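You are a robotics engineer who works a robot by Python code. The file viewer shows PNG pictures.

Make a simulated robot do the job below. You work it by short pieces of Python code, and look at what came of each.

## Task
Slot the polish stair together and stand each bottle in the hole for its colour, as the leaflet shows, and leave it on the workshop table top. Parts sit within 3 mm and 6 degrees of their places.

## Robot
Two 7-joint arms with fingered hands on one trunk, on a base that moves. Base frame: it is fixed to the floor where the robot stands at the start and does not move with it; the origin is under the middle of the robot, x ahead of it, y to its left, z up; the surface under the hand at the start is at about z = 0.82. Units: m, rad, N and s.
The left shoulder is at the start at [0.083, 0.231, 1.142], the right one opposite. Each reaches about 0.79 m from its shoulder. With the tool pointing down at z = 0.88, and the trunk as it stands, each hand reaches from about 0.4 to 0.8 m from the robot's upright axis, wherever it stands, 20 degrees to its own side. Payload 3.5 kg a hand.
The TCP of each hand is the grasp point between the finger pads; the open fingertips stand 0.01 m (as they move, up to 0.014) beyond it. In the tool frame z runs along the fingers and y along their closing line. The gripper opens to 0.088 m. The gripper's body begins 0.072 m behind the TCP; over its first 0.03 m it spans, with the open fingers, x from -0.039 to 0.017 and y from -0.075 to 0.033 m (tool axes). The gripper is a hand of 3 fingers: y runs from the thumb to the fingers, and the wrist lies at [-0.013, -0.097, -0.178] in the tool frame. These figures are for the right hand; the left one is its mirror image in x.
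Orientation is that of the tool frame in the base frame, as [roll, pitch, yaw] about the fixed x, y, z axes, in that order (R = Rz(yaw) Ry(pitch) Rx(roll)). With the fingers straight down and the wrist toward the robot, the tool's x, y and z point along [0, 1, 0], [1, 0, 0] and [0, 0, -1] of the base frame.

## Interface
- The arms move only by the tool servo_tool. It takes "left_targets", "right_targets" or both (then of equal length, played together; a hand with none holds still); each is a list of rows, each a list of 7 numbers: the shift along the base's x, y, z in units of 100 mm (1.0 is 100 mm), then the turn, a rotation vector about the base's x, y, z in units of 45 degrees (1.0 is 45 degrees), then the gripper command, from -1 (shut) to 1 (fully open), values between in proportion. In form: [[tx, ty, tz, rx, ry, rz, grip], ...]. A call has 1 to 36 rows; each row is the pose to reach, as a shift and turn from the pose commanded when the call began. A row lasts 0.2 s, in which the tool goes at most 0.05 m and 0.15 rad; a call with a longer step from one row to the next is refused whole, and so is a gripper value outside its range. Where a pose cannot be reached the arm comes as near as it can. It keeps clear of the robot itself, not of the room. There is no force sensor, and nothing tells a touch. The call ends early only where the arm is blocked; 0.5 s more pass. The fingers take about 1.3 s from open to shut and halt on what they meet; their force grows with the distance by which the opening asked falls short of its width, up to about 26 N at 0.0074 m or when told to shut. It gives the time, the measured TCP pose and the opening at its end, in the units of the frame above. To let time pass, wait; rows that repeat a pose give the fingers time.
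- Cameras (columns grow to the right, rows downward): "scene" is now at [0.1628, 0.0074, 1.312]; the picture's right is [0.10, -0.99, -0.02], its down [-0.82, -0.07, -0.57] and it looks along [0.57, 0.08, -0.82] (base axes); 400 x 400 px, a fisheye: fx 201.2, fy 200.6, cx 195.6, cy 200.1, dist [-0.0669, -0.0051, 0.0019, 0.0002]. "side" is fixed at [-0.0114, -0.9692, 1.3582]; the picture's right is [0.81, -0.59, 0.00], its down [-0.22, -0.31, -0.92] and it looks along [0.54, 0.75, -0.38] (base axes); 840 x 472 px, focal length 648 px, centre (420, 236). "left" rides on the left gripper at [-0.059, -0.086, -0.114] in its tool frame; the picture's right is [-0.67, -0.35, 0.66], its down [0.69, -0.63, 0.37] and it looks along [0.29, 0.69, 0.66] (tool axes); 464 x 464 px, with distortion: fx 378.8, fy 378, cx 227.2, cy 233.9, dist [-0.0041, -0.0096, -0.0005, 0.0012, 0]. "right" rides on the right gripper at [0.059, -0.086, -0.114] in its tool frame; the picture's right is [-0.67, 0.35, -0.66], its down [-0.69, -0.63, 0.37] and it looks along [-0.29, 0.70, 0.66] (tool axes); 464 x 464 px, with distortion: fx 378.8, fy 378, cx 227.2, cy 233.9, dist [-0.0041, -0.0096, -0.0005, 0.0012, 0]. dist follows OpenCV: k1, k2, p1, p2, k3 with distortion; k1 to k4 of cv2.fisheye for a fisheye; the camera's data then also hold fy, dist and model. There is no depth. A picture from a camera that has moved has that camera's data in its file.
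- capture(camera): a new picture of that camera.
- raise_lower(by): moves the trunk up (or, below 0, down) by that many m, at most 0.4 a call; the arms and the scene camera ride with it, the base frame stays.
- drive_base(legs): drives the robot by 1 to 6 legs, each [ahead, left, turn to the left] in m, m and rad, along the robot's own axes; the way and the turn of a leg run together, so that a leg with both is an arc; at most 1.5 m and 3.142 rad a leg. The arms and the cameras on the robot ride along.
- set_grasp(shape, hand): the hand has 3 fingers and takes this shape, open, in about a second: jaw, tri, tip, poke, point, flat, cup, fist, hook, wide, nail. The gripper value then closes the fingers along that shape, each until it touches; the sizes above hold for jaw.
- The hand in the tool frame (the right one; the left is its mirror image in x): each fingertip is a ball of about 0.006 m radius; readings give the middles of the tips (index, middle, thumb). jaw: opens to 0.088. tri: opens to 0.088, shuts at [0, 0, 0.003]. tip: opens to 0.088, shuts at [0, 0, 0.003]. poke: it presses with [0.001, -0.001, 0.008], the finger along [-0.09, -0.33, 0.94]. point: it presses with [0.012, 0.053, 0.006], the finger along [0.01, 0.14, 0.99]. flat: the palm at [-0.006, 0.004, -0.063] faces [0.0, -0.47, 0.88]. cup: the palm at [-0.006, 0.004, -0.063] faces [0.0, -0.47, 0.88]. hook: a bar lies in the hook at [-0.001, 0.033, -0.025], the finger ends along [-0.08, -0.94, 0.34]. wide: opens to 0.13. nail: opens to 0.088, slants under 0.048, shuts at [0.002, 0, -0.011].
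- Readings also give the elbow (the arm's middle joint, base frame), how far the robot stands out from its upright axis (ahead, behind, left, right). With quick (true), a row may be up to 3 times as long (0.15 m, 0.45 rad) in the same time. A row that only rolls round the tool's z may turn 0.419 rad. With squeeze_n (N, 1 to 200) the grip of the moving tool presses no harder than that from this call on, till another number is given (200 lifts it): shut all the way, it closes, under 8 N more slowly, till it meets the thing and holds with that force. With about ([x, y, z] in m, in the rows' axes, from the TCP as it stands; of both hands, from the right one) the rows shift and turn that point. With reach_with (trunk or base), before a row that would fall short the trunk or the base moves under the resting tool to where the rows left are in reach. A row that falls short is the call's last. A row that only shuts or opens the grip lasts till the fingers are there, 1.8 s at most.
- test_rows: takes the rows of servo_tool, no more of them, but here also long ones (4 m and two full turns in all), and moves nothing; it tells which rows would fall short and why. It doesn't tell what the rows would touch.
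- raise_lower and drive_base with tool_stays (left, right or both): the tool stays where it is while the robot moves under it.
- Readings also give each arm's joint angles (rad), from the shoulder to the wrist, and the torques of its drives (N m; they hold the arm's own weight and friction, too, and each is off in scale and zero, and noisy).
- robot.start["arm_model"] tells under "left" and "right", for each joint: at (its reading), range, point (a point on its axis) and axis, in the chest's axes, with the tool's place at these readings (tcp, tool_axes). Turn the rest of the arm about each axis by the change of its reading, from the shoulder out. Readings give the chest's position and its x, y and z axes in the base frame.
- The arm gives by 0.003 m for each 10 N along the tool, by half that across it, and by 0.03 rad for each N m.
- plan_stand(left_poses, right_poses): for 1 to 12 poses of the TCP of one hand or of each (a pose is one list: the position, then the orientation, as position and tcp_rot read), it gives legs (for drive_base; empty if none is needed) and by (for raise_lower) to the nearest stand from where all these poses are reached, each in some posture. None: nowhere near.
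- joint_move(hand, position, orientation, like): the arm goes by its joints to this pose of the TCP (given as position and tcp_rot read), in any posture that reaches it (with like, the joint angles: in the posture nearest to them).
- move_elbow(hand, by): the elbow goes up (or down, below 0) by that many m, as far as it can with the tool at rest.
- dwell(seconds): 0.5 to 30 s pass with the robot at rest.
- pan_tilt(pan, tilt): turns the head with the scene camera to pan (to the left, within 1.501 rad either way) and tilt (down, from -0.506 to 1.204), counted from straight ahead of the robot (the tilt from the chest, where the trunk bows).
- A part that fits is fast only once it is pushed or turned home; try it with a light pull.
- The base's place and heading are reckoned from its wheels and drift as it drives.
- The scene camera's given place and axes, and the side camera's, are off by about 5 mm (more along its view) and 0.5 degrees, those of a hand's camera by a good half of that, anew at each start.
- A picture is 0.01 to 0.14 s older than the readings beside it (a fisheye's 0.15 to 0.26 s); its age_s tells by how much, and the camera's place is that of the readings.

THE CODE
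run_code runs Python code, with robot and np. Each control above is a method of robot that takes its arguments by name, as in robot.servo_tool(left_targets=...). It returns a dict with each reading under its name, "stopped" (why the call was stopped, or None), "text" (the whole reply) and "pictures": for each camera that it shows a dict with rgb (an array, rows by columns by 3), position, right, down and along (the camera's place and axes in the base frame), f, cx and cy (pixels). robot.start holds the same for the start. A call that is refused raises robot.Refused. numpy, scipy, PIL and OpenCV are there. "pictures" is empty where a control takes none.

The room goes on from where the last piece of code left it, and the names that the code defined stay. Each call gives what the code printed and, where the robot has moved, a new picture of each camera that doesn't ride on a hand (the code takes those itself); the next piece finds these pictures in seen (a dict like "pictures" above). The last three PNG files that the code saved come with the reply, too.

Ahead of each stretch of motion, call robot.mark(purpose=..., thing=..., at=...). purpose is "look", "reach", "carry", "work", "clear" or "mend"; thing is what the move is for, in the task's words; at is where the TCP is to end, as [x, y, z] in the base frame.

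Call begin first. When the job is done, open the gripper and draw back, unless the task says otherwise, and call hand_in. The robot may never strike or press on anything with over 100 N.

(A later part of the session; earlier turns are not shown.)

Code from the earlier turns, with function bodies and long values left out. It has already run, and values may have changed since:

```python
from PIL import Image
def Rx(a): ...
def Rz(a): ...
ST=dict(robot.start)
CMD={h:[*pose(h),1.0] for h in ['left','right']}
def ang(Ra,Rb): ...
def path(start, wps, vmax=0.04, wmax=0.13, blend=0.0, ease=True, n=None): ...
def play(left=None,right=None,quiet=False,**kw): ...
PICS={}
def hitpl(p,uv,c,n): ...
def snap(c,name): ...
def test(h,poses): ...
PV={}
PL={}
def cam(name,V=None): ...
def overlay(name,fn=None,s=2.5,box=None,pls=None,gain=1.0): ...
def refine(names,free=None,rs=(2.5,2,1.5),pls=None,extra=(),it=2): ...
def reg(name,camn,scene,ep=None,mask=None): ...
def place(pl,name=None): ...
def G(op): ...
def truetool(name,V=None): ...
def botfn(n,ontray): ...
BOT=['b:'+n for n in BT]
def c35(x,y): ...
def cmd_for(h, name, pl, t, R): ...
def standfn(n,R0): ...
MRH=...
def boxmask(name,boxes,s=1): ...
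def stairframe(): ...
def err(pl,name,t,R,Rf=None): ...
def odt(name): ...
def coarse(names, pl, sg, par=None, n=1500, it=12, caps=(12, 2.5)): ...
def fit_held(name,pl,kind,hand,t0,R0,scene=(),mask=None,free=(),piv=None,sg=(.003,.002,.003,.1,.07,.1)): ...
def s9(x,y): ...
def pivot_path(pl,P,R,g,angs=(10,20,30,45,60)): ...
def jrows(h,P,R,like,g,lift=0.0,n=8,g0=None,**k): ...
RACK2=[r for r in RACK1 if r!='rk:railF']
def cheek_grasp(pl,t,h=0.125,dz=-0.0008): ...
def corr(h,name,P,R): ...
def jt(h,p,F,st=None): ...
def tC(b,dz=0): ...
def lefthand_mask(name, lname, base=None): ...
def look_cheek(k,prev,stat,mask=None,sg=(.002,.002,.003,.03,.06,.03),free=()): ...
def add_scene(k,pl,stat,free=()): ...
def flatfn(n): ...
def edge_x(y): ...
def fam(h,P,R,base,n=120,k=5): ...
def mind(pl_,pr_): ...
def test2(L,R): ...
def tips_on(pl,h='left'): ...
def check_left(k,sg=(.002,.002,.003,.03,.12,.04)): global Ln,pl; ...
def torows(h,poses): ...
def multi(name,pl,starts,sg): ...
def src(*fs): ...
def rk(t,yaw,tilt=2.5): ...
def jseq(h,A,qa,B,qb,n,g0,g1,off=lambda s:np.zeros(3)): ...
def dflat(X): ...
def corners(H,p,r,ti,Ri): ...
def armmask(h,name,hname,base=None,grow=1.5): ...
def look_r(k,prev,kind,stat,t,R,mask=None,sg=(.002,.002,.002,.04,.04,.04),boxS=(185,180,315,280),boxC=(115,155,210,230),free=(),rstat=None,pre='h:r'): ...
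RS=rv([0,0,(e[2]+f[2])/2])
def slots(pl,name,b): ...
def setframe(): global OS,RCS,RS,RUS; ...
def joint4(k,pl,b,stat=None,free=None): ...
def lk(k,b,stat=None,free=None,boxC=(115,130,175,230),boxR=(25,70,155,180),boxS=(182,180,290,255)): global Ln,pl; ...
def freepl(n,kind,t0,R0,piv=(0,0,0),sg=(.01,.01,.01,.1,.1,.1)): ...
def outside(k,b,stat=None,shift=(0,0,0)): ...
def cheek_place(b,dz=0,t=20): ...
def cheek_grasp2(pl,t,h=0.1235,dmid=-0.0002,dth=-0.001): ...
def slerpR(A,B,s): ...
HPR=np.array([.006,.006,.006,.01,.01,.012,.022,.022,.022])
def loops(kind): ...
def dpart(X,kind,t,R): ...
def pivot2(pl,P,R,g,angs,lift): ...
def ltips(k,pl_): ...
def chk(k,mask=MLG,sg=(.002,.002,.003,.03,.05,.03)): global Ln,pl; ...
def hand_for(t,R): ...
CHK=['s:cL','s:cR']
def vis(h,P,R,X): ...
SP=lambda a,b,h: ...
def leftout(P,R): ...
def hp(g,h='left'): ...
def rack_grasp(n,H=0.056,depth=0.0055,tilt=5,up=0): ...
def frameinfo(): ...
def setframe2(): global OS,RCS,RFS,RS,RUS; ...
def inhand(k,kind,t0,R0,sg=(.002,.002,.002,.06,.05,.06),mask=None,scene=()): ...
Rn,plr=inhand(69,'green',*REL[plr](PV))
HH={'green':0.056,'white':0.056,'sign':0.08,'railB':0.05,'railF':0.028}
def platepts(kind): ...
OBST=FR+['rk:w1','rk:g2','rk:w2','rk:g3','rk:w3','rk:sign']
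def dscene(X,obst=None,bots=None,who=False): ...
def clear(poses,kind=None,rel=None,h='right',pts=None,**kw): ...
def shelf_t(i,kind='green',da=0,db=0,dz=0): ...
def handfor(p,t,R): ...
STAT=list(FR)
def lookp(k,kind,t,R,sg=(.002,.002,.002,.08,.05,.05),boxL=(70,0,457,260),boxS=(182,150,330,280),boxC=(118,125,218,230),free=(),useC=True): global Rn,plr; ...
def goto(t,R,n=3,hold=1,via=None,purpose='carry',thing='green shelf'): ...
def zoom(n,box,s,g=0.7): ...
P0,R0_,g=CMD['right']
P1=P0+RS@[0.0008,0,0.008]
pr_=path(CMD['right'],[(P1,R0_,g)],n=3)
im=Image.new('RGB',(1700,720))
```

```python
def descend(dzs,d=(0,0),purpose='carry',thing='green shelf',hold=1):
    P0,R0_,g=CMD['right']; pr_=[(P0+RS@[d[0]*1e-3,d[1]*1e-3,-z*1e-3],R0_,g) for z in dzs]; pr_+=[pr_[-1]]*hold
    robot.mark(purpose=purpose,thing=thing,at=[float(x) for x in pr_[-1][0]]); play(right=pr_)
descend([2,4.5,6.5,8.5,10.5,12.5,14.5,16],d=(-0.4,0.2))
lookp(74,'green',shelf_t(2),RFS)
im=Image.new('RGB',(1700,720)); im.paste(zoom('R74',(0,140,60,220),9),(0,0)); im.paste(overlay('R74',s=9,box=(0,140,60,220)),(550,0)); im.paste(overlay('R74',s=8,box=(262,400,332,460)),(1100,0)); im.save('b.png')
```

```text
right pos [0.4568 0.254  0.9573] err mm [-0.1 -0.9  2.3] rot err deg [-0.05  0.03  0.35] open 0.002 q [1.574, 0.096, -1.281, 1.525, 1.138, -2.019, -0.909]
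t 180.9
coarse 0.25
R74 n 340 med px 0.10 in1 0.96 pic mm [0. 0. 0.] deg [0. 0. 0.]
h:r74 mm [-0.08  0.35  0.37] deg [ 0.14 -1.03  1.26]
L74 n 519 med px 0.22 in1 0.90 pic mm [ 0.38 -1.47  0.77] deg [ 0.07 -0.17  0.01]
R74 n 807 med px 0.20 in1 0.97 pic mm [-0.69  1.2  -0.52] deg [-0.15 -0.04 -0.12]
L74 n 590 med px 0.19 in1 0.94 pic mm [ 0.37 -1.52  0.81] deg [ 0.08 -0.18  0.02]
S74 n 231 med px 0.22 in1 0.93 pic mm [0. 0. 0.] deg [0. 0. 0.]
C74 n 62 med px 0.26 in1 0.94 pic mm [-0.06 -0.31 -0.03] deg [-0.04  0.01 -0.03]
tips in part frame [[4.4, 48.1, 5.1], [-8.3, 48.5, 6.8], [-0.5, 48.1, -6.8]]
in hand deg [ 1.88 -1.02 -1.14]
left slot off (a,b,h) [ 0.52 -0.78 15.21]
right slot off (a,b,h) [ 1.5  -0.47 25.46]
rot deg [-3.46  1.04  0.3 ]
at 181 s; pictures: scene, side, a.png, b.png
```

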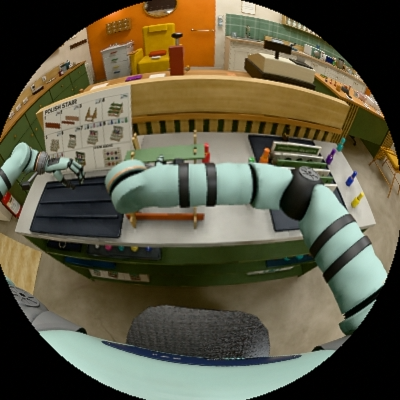

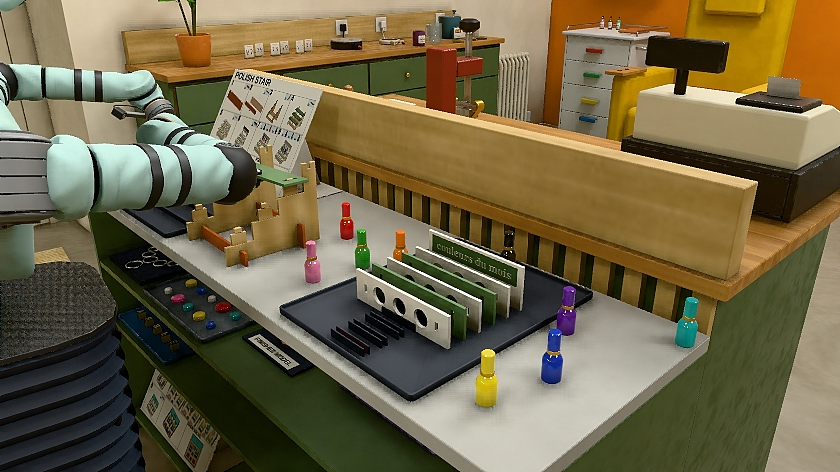

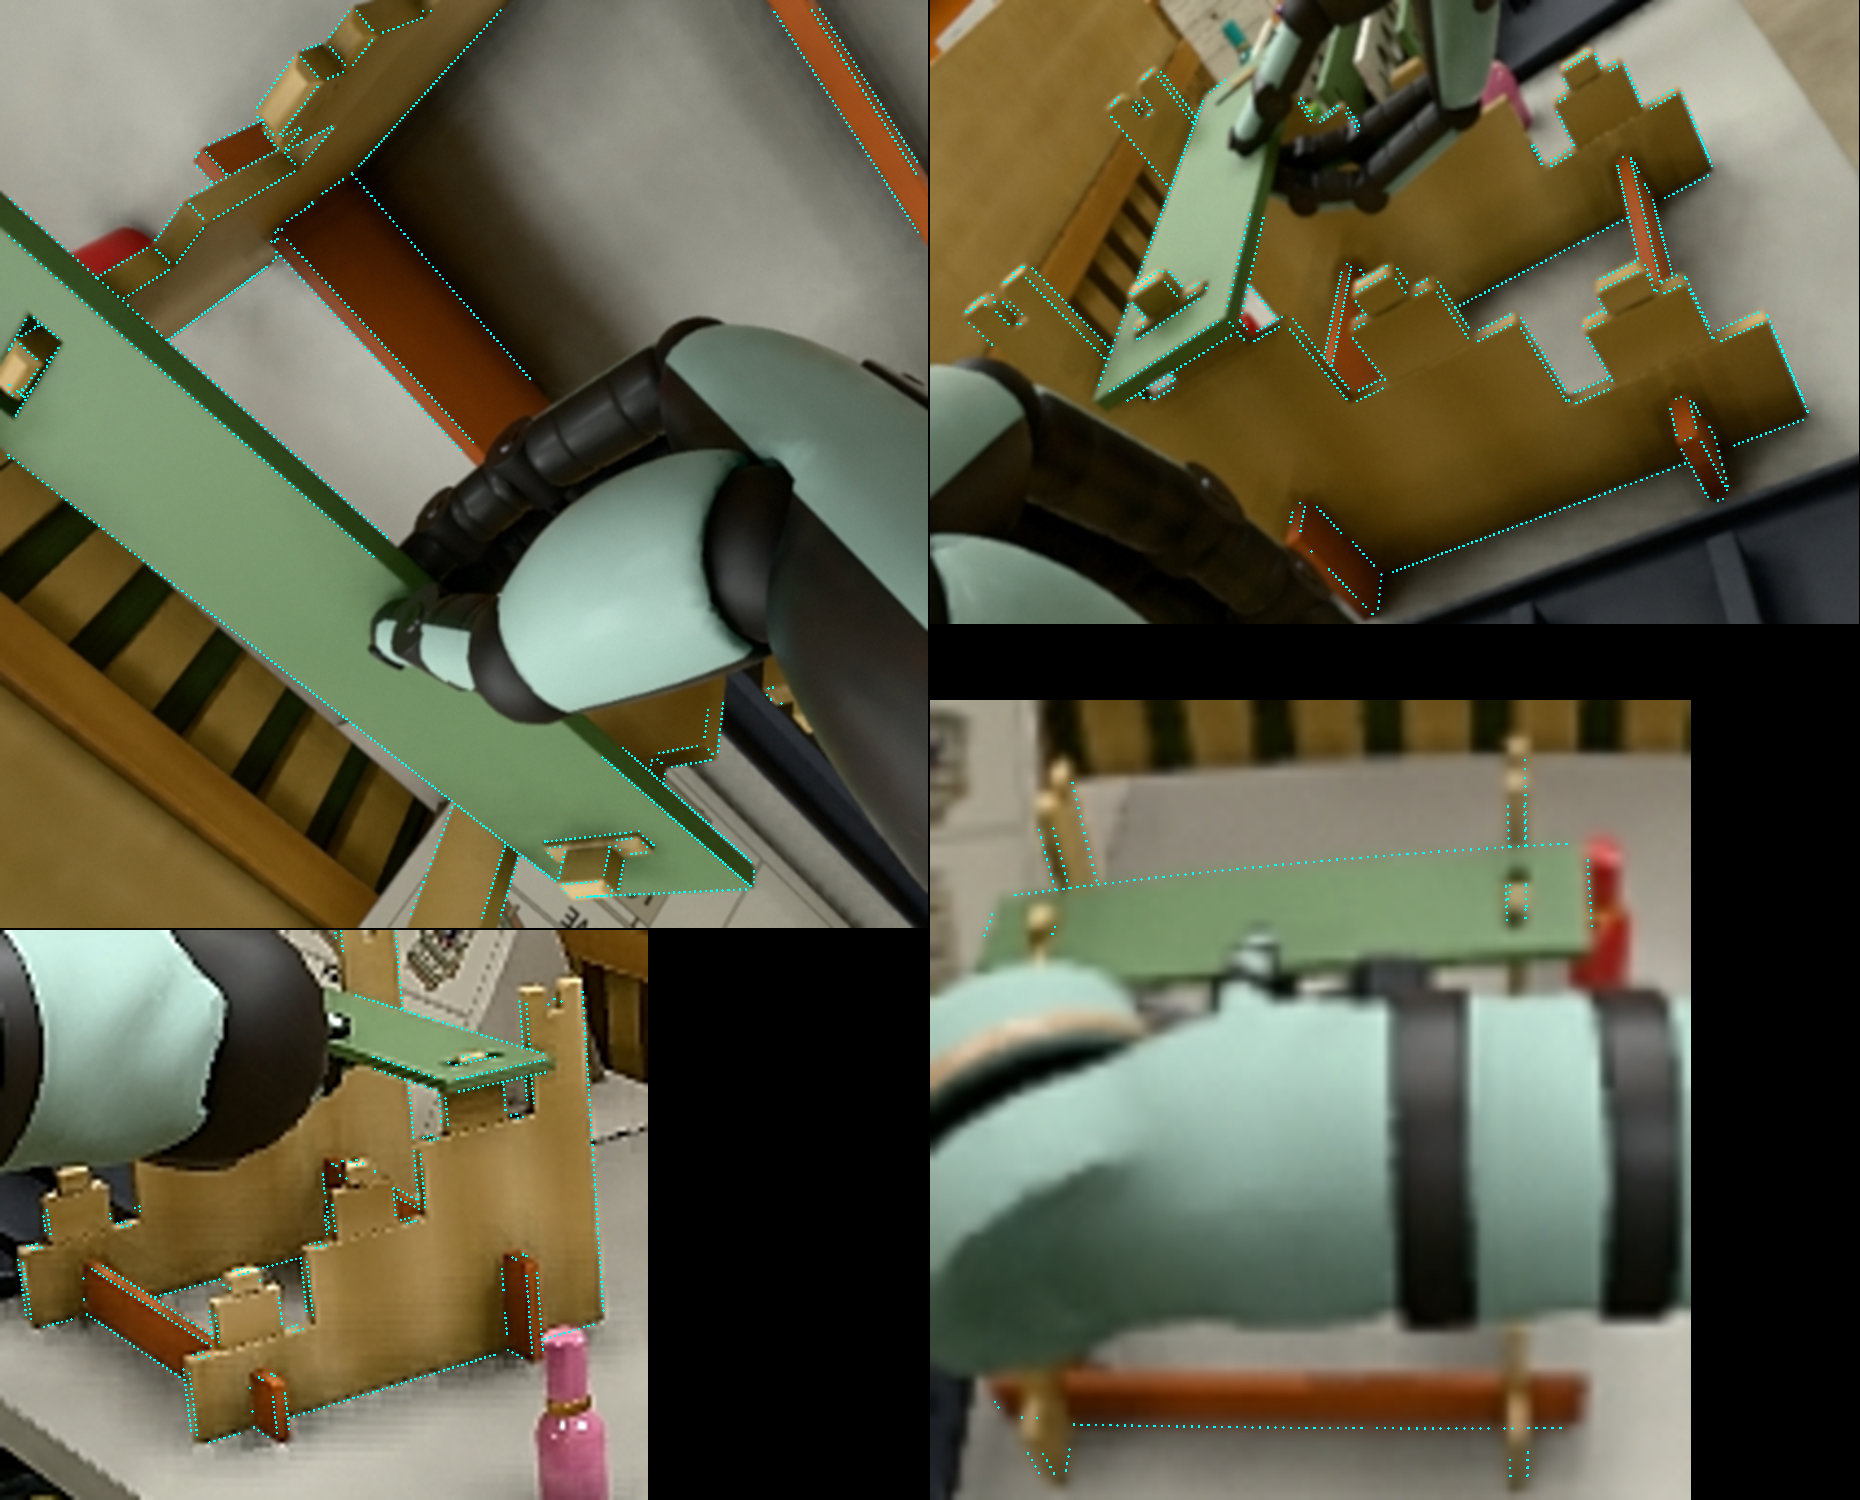

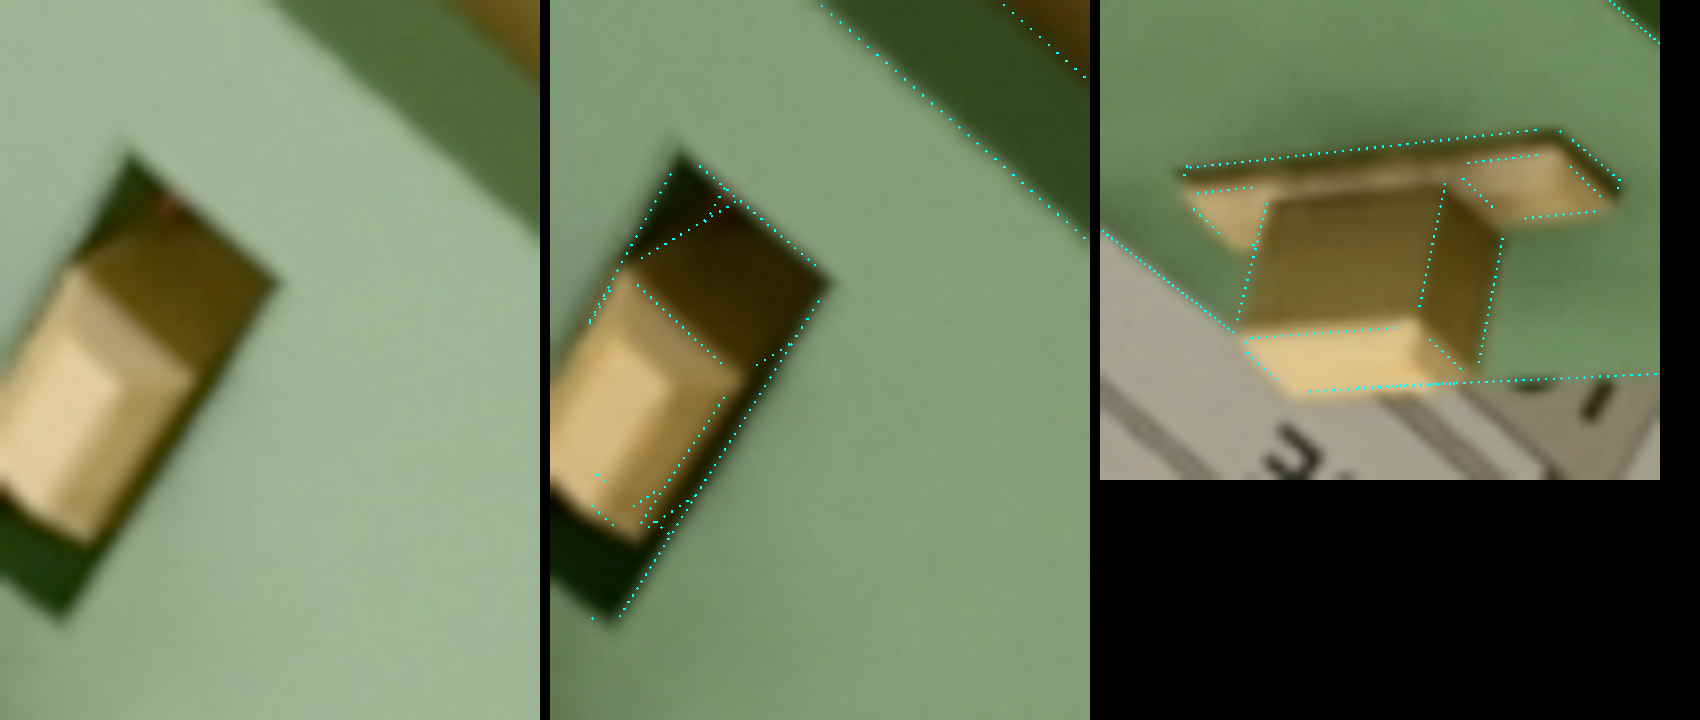

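```python
P0,R0_,g=CMD['right']
dzs=[1,2.5,4.5,7,10,13.5,17,19.5,20.5,20.5]
pr_=[(P0+RS@[-0.0008,0,-z*1e-3],RS@Rx(3.0*np.clip((z-4.5)/15,0,1))@Rz(-0.3)@RS.T@R0_,g) for z in dzs]
robot.mark(purpose='work',thing='green shelf',at=[float(x) for x in pr_[-1][0]]); play(right=pr_)
lookp(75,'green',shelf_t(2),RFS)
```

```text
right pos [0.4557 0.2553 0.9364] err mm [-0.4  0.5  1.9] rot err deg [-0.2   0.13 -0.1 ] open 0.0019 q [1.536, 0.094, -1.307, 1.522, 1.072, -1.953, -0.887]
t 183.0
coarse 0.29
R75 n 307 med px 0.12 in1 0.99 pic mm [0. 0. 0.] deg [0. 0. 0.]
h:r75 mm [0.3  0.35 0.88] deg [ 1.15 -0.36  0.91]
L75 n 509 med px 0.31 in1 0.93 pic mm [ 1.36 -2.74  1.03] deg [0.28 0.03 0.  ]
R75 n 683 med px 0.30 in1 0.90 pic mm [ 0.66  0.11 -0.49] deg [0.13 0.58 0.03]
L75 n 557 med px 0.28 in1 0.96 pic mm [ 1.61 -2.52  1.44] deg [0.24 0.04 0.05]
S75 n 230 med px 0.27 in1 0.95 pic mm [0. 0. 0.] deg [0. 0. 0.]
C75 n 52 med px 0.22 in1 0.98 pic mm [ 0.17 -0.34  0.06] deg [-0.04 -0.02 -0.03]
tips in part frame [[4.1, 49.0, 4.8], [-8.6, 49.3, 6.7], [0.1, 48.9, -6.6]]
in hand deg [ 2.95 -1.42 -0.15]
left slot off (a,b,h) [-0.44  0.49 -0.11]
right slot off (a,b,h) [-0.65  0.49 -0.67]
rot deg [ 0.19 -0.48 -0.07]
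at 183 s; pictures: scene, side, a.png
```

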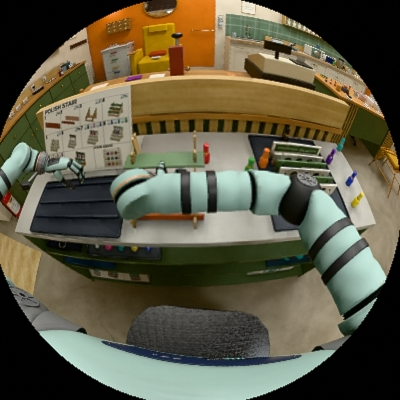

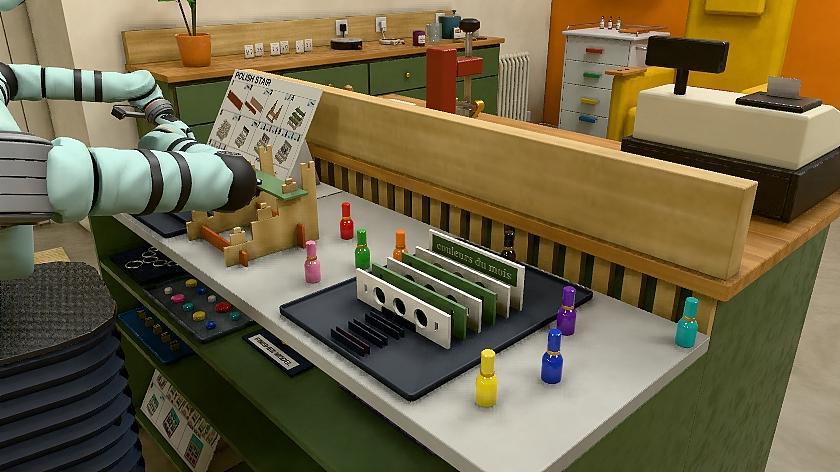

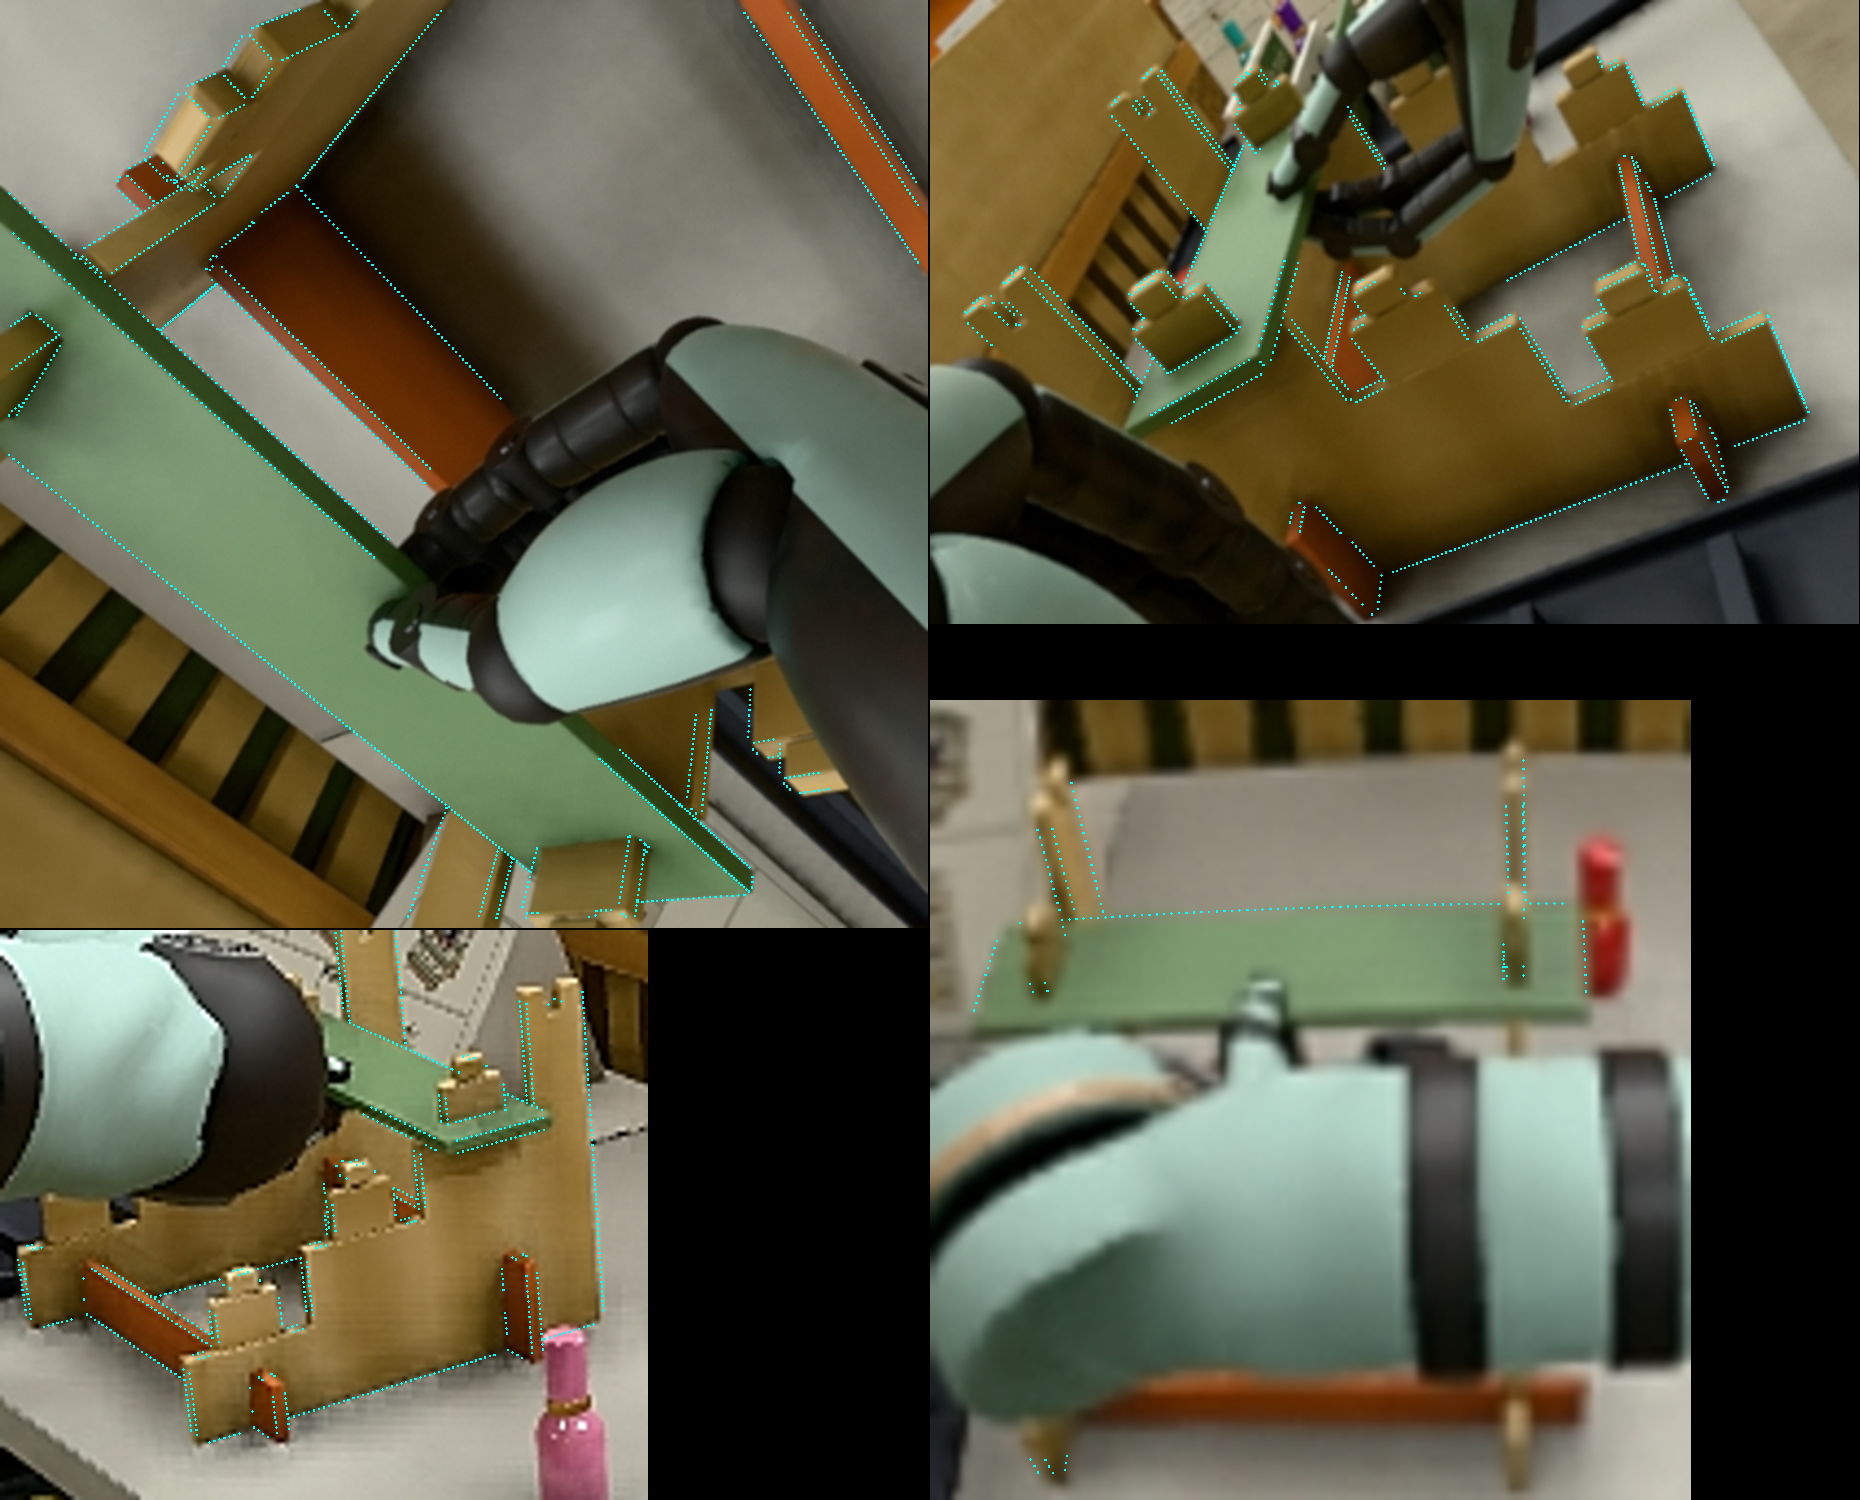

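```python
c=cam('L75'); P_,R_=truetool('R75'); ts,Rs=place(plr,'R75')
for nm,uv in (('under tip',(232,99)),('dip',(242.9,107.5)),('pip',(267.9,107)),('mcp',(305,75))):
    X=hitpl(c,np.array(uv,float),P_+R_@[-0.009,0,0],R_[:,0]); print(nm,'tool',((X-P_)@R_*1e3).round(1),'from shelf front/mid-plane',((X-SP(0.122,0,0.115))@RS*1e3).round(1))
def seat(n,kind):
    t_,R_=place(plr,Rn); freepl(n,kind,t_,R_,(0,HH[kind]/2,0),sg=(.002,.002,.0005,.005,.005,.01)); STAT.append(n); OBST.append(n)
seat('s:g3','green')
QRK=[0.55,0.9,-0.1,1.85,1.25,-1.55,0.85]
def back_to_rack(n,H=0.056,tilt=5,depth=0.0055,op=0.016,lift=0.05,back=0.028):
    P0,R0_,g=CMD['right']; Pg,Rg=rack_grasp(n,H,depth,tilt)
    s0=(P0+[0,0,0.0008],R0_,G(op)); P1=P0+RS@[-back,0,0.004]; P2=P1+RS@[-0.012,-0.01,lift]
    Pe=Pg+[-0.004,0,0.05]
    wp,qa,qb=jseq('right',(P2,R0_),ST['right_joint angles'],(Pe,Rg),QRK,10,G(op),G(0.013),off=lambda s:np.array([0,0,0.02*np.sin(np.pi*s)]))
    pr_=[s0,s0]+path(s0,[(P1,R0_,G(op),0.02),(P2,R0_,G(op))]+wp+[(Pg+[0,0,0.024],Rg,G(0.013),0.02)],wmax=0.145,blend=0.5)
    print(len(pr_)); clear(pr_); r=test('right',pr_); return pr_,Pg,Rg,'every row' in r['text']
pr_,Pg,Rg,ok=back_to_rack('g2',lift=0.035)
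```

```text
under tip tool [-9.  14.9  0.6] from shelf front/mid-plane [  4.1  10.4 -14.3]
dip tool [-9.  27.1 -2.5] from shelf front/mid-plane [  0.5  10.6 -26.4]
pip tool [ -9.   39.5 -21.6] from shelf front/mid-plane [-19.2  11.1 -37.9]
mcp tool [ -9.   32.8 -63.6] from shelf front/mid-plane [-60.8  12.2 -29.4]
29
4hs:g3 4hs:g3 3hs:g3 12hs:g3 26hs:g3 26hs:g3 19hs:g3 13hs:g3 8hs:g3 0hs:cR -2hs:cR 1hs:g3 -3hs:g3 7hs:g3 17hs:g3 30hs:g3 46hgreen 32hgreen 28hgreen 35hgreen 39hgreen 34hrk:g2 30hrk:w2 31hrk:g2 31hrk:g2 34hrk:g2 33hrk:g2 18hrk:g2 13hrk:g2
every row is in reach
at 183 s; pictures: scene, side
```

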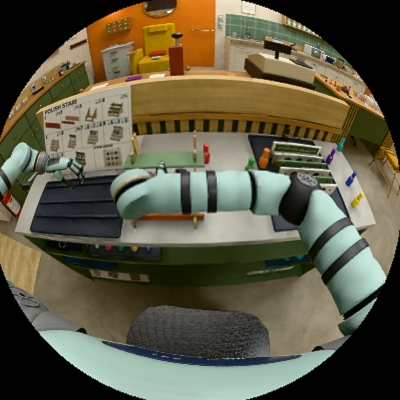

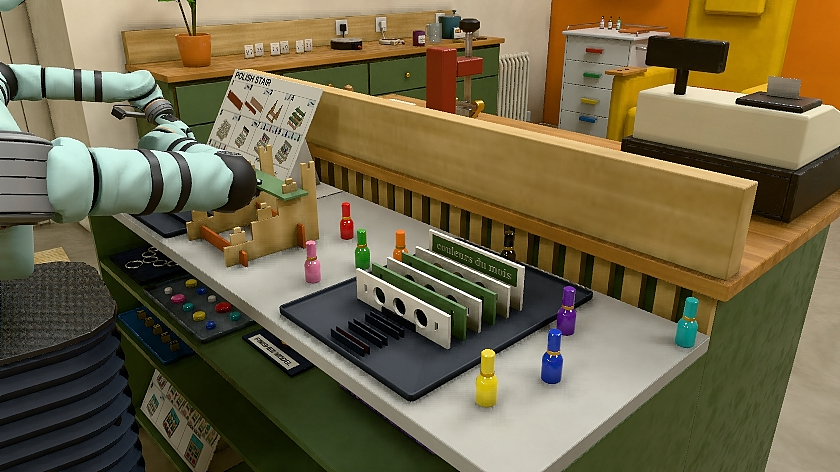

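```python
def clearv(poses,kind=None,rel=None,h='right',pts=None,**kw):
    out=[]
    for p,r,g in poses:
        X=p+hp(g,h)@r.T; rad=HPR.copy()
        if kind: ti,Ri=rel; Q=platepts(kind) if pts is None else pts; X=np.r_[X,p+r@ti+Q@(r@Ri).T]; rad=np.r_[rad,np.full(len(Q),0.003)]
        out.append(min((v-rad).min() for v in dscene(X,**kw).values()))
    return np.array(out)
def back_to_rack(n,H=0.056,tilt=5,depth=0.0055,op=0.016,lift=0.04,back=0.028,up0=0.0008,pre=None):
    P0,R0_,g=CMD['right']; Pg,Rg=rack_grasp(n,H,depth,tilt)
    s0=(P0+[0,0,up0],R0_,G(op)); P1=P0+RS@[-back,0,up0+0.002]; P2=P1+RS@[-0.012,-0.01,lift]
    Pe=Pg+[-0.004,0,0.05]
    for k in np.arange(0.2,2.5,0.2):
        wp,qa,qb=jseq('right',(P2,R0_),ST['right_joint angles'],(Pe,Rg),QRK,10,G(op),G(0.013),off=lambda s:k*np.array([-0.04,0,0.04])*np.sin(np.pi*s**0.75))
        if clearv(path((P2,R0_,G(op)),wp,wmax=0.1)).min()>0.024: break
    pr_=(pre or [s0,s0])+path(s0,[(P1,R0_,G(op),0.02),(P2,R0_,G(op))]+wp+[(Pg+[0,0,0.024],Rg,G(0.013),0.02)],wmax=0.145,blend=0.5)
    print(len(pr_),'k',round(k,1)); clear(pr_); r=test('right',pr_); return pr_,Pg,Rg,'every row' in r['text']
pr_,Pg,Rg,ok=back_to_rack('g2',lift=0.035)
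def overrack(k,n):
    Rn='R%d'%k; snap('right',Rn); reg(Rn,'right',[o for o in RACK2 if o[:2]=='ho' or o in OBST]+BOT,None,MRH); refine([Rn],free=lambda m:m=='pic:'+Rn,rs=(3,2,1.5)); refine([Rn],free=lambda m:m in('pic:'+Rn,'rk:'+n),rs=(2,1.5)); print('tool err',(truetool(Rn)[0]-CMD['right'][0]).round(4),PV['rk:'+n]); overlay(Rn,'a.png',s=2); return Rn
if ok:
    robot.mark(purpose='reach',thing='green shelf',at=[float(x) for x in pr_[-1][0]]); play(right=pr_); Rn=overrack(76,'g2')
```

```text
29 k 1.2
4hs:g3 4hs:g3 3hs:g3 12hs:g3 26hs:g3 37hs:g3 42hs:g3 45hs:cR 39hs:cR 38hs:cR 34hs:cR 32hs:cR 33hs:cR 40hs:g3 42hs:g3 52hs:g3 52h:pink 44h:pink 43h:pink 50h:pink 61hrk:w1 48hrk:w1 38hrk:g2 36hrk:g2 35hrk:g2 36hrk:g2 33hrk:g2 18hrk:g2 13hrk:g2
every row is in reach
right pos [ 0.5248 -0.2094  0.8998] err mm [ 0.   0.7 -0.7] rot err deg [0.07 0.37 0.06] open 0.0142 q [0.712, 0.929, -0.227, 1.712, 1.257, -1.506, 0.787]
t 190.6
R76 n 1044 med px 0.16 in1 0.99 pic mm [-0.93  0.63  0.14] deg [ 0.02 -0.07 -0.01]
R76 n 1043 med px 0.16 in1 0.99 pic mm [-0.93  0.62  0.15] deg [ 0.02 -0.07 -0.  ]
tool err [ 0.0017  0.0004 -0.0003] [-0.0003  0.      0.0007  0.003 ]
at 191 s; pictures: scene, side, a.png
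```

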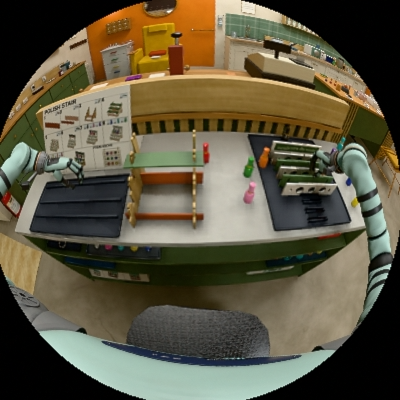

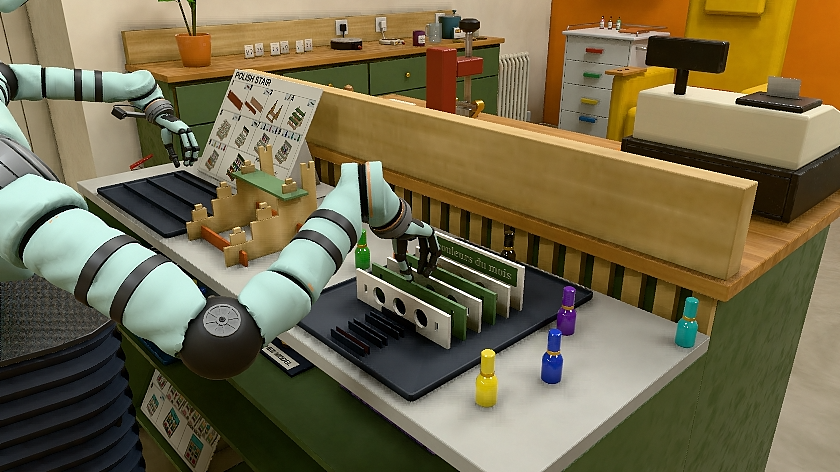

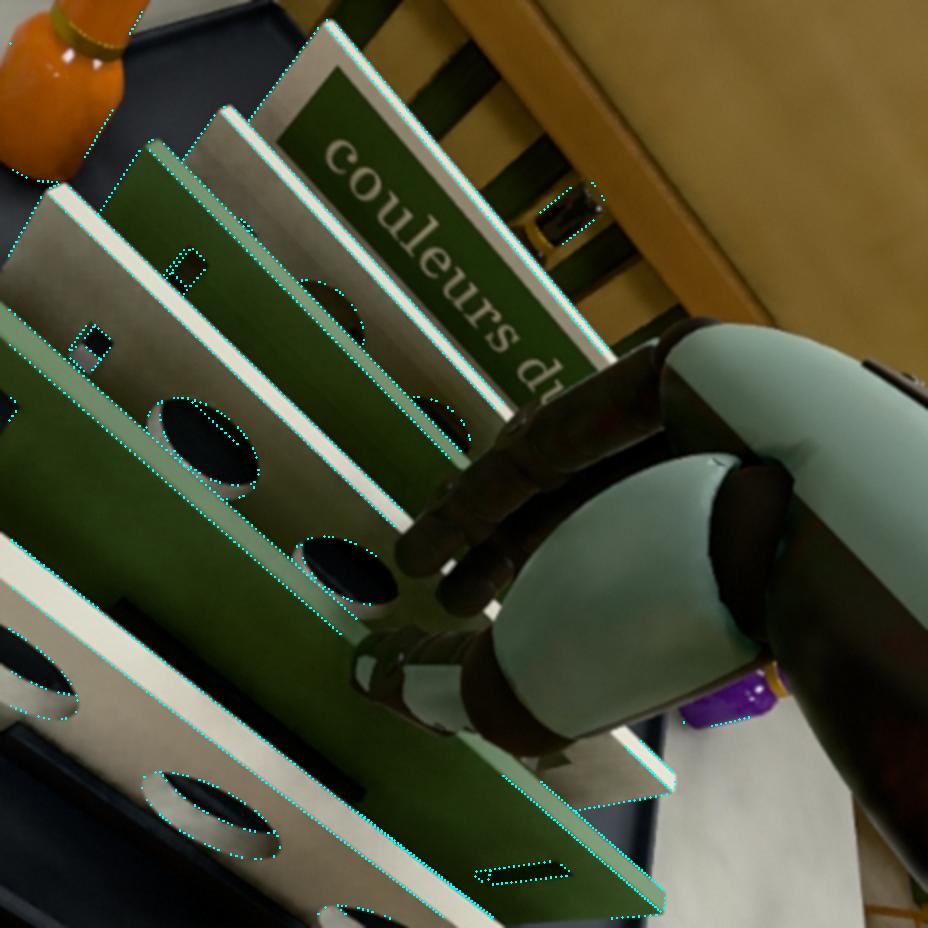

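View /tmp/a.png

```text
The path /tmp/a.png does not exist. Please provide a valid path.
```

```python
import os; print(os.getcwd())
snap('side','S76b'); snap('scene','C76b')
im=Image.new('RGB',(1860,1400)); im.paste(overlay('R76',s=2),(0,0)); im.paste(zoom('C76b',(0,0,400,400),2.3,1),(930,0)); im.paste(zoom('S76b',(0,0,840,472),1,1),(0,930)); im.save('a.png')
Pc,Rc=corr('right','R76',Pg,Rg); print(Pc,Pg,np.degrees(ang(Rc,Rg)),rack_grasp('g2')[0])
print(PV['rk:g2'])
```

```text
/workdir/runs/start0
[ 0.523  -0.2105  0.8769] [ 0.5248 -0.2101  0.8765] 0.29526017715913194 [ 0.5248 -0.21    0.8765]
[-0.0003  0.      0.0007  0.003 ]
at 191 s; pictures: a.png
```

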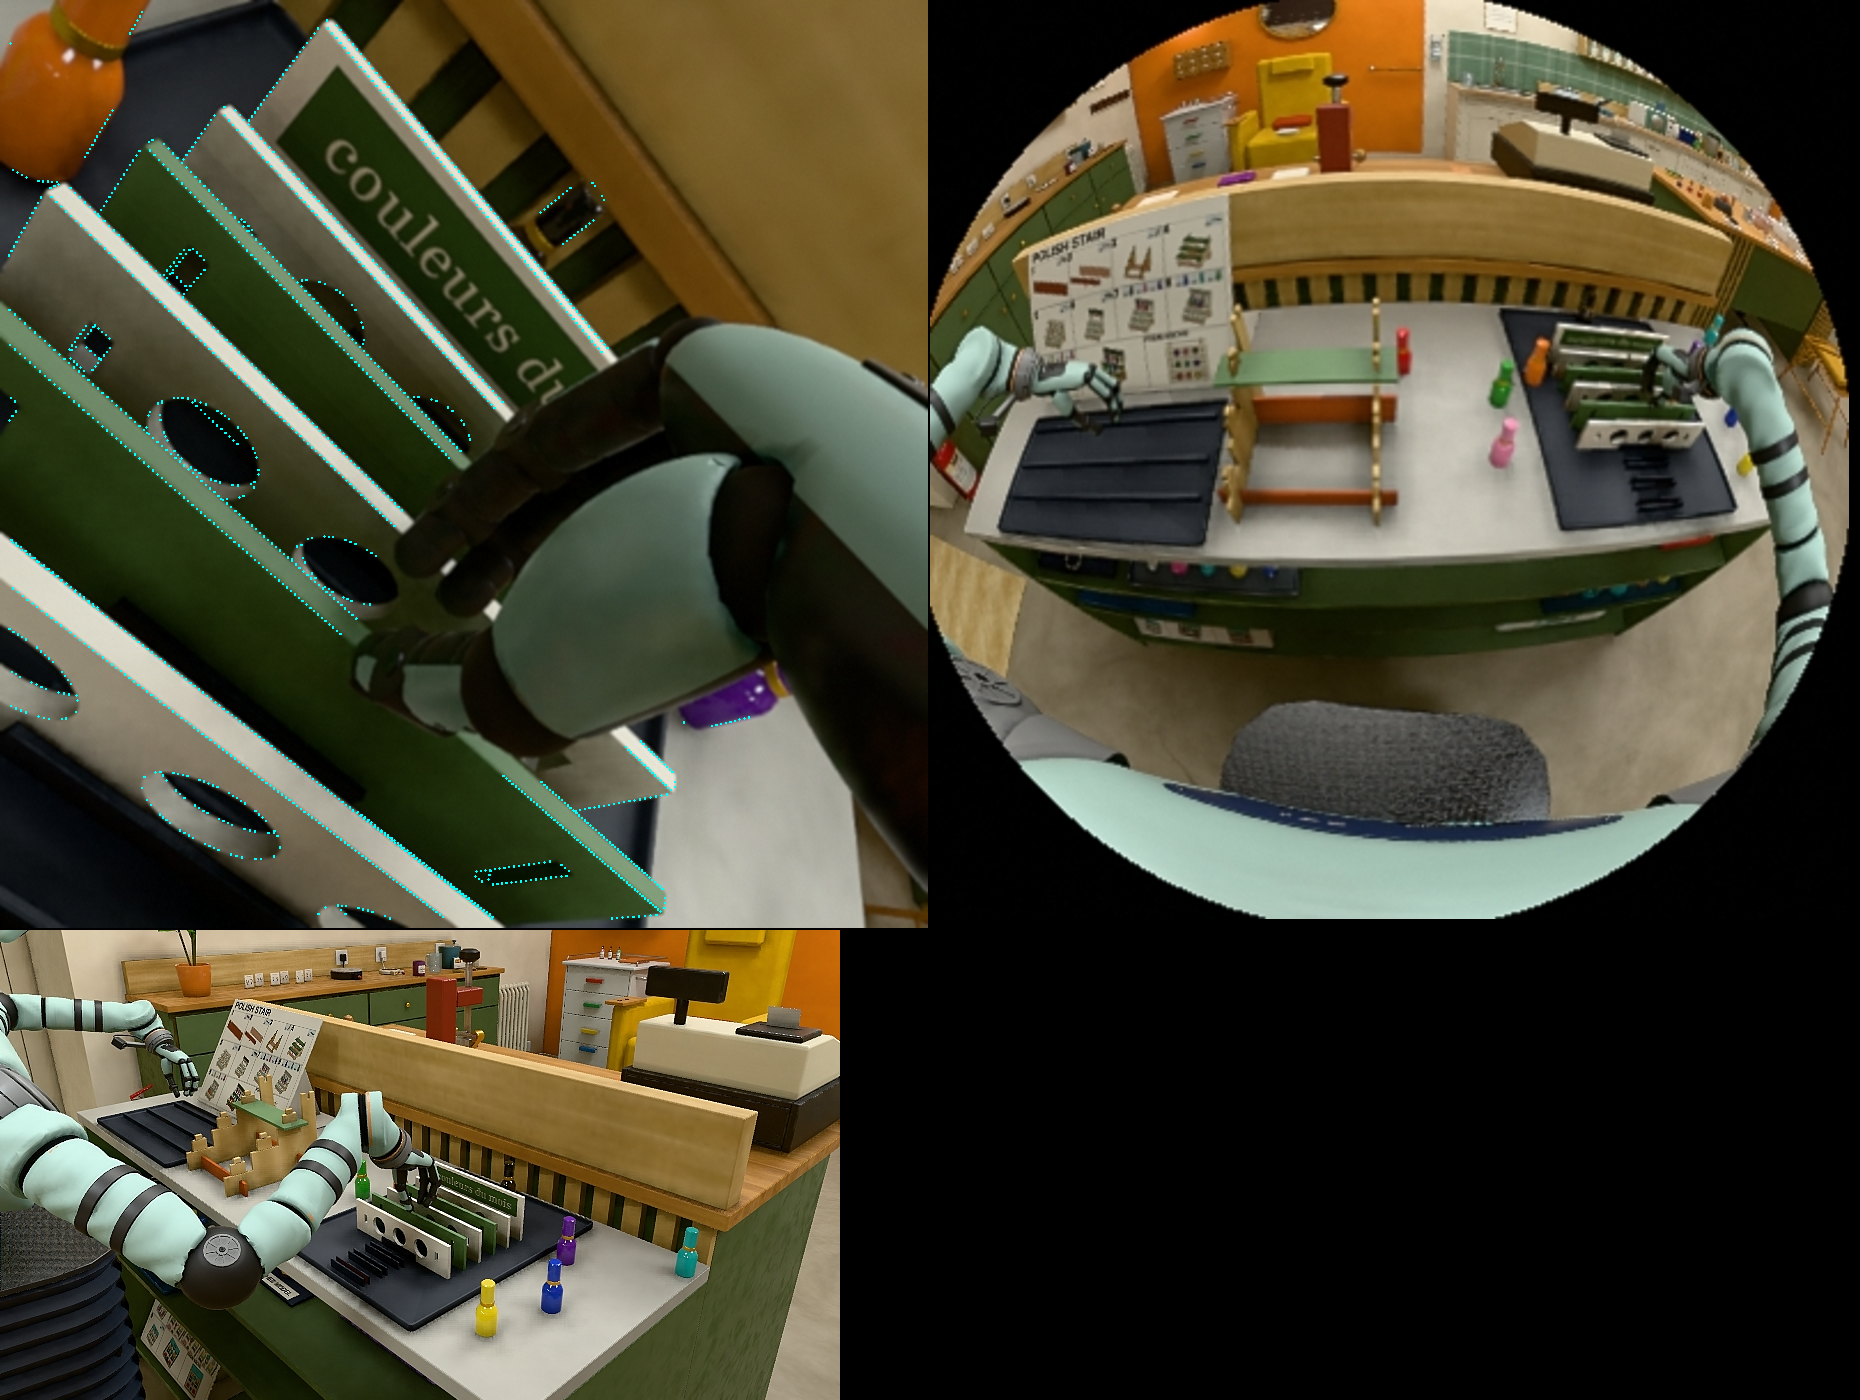

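```python
def pickrack(k,n,kind,thing,lifts=(0.003,0.012,0.026,0.035)):
    global Rn,plr
    Pc,Rc=corr('right','R%d'%k,Pg,Rg); g=CMD['right'][2]
    robot.mark(purpose='reach',thing=thing,at=[float(x) for x in Pc])
    pr_=[(Pc+[0,0,z],Rc,g) for z in(0.014,0.005,0)]+[(Pc,Rc,g),(Pc,Rc,-1)]
    play(right=pr_); print('opening',ST['right_opening'])
    t,R=place('rk:'+n)
    robot.mark(purpose='carry',thing=thing,at=[float(x) for x in Pc+[0,0,lifts[-1]]])
    play(right=[(Pc+[0,0,z],Rc,-1) for z in lifts]); print('opening',ST['right_opening'])
    OBST.remove('rk:'+n)
    Rn,plr=inhand(k+1,kind,Rg.T@(t-Pg),Rg.T@R)
pickrack(76,'g2','green','middle green shelf')
```

```text
right pos [ 0.5236 -0.2108  0.8762] err mm [ 0.6 -0.3 -0.7] rot err deg [-0.09  0.17  0.03] open 0.0019 q [0.665, 0.908, -0.23, 1.707, 1.199, -1.438, 0.752]
t 192.9
opening 0.0019
right pos [ 0.5233 -0.2074  0.9116] err mm [ 0.3  3.1 -0.3] rot err deg [-0.09  0.17  0.03] open 0.0006 q [0.719, 0.949, -0.223, 1.738, 1.278, -1.522, 0.81]
t 194.2
opening 0.0006
coarse 0.58
R77 n 197 med px 0.37 in1 0.87 pic mm [0. 0. 0.] deg [0. 0. 0.]
h:r77 mm [ 5.01 -0.07 -0.44] deg [16.34 -9.53 10.28]
tips in part frame [[1.5, 49.9, 2.7], [-14.8, 49.0, 3.3], [-5.0, 51.1, 3.5]]
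in hand mm [ -1.5 -18.7  46. ] deg about tool xyz [21.52 -9.07 10.7 ] [[0.0053, 0.0028, 0.0014], [-0.0107, 0.0006, -0.0006], [-0.001, 0.003, -0.0006]]
at 194 s; pictures: scene, side, a.png
```

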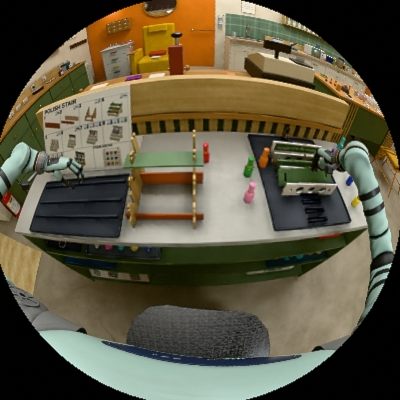

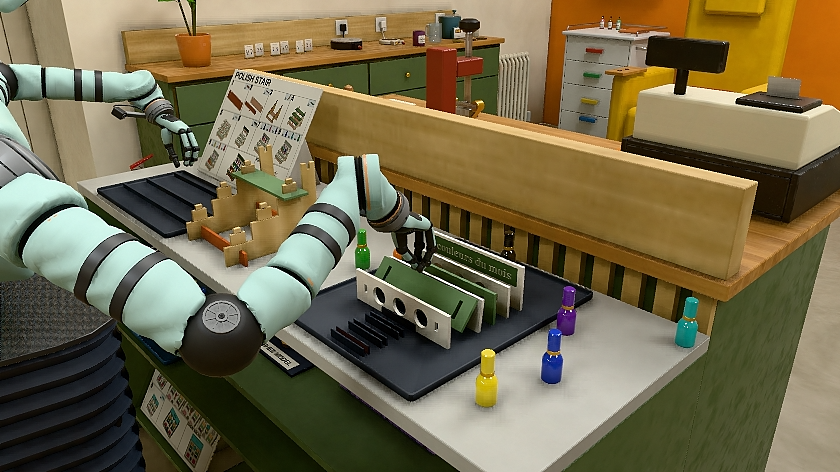

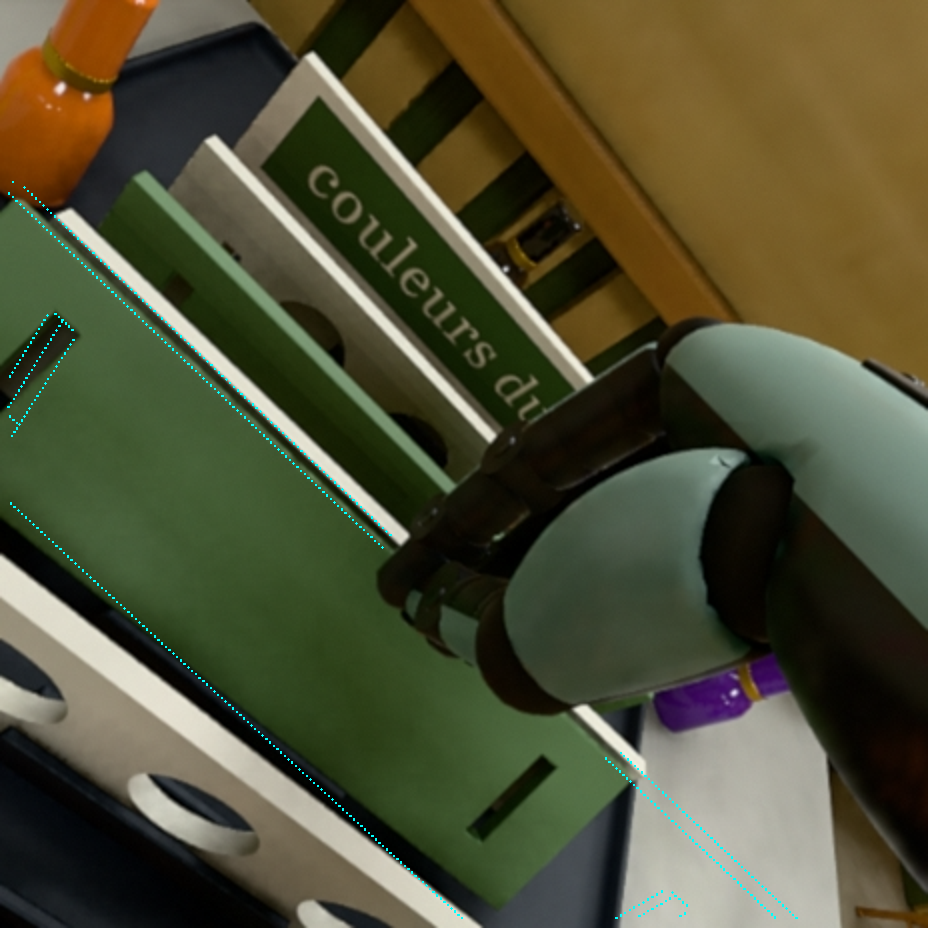

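```python
snap('side','S77'); snap('scene','C77')
im=Image.new('RGB',(1860,1800)); im.paste(zoom('R77',(0,0,464,464),2,0.6),(0,0)); im.paste(zoom('C77',(255,120,355,230),8.4,0.8),(930,0)); im.paste(zoom('S77',(320,210,560,370),5.4,0.7),(0,930)); im.save('a.png')
print(ST['text'][:1500]); print(place('rk:g2'),place('rk:w2'),place('rk:w1')); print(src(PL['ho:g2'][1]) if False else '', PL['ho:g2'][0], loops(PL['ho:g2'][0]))
```

```text
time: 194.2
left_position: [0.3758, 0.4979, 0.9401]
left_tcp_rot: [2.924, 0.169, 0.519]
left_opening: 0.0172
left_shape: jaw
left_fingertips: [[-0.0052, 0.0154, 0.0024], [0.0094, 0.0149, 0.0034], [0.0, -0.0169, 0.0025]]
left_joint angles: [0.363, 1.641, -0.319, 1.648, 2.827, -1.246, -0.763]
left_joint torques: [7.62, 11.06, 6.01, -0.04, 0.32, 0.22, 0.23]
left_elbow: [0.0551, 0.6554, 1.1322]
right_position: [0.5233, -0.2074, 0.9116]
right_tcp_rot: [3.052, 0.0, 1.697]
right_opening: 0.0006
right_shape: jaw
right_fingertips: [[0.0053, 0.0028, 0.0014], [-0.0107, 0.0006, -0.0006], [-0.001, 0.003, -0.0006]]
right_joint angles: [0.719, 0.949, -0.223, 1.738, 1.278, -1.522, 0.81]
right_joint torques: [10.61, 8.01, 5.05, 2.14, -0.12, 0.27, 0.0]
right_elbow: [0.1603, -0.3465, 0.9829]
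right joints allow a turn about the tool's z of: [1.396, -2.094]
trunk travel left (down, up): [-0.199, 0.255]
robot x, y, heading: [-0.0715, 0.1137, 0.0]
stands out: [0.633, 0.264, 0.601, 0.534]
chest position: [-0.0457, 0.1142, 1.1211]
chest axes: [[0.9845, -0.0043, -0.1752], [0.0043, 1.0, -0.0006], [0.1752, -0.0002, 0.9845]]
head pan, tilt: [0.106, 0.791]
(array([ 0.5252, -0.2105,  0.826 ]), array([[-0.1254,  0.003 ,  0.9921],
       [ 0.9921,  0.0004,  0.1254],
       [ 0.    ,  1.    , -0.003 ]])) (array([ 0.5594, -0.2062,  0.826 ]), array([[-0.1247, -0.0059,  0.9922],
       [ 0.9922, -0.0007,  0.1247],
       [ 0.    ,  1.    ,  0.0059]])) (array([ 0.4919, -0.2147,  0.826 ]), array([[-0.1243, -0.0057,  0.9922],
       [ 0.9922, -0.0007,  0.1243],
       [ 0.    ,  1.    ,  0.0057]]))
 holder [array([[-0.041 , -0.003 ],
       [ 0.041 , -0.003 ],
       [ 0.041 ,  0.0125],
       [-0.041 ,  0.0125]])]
at 194 s; pictures: a.png
```

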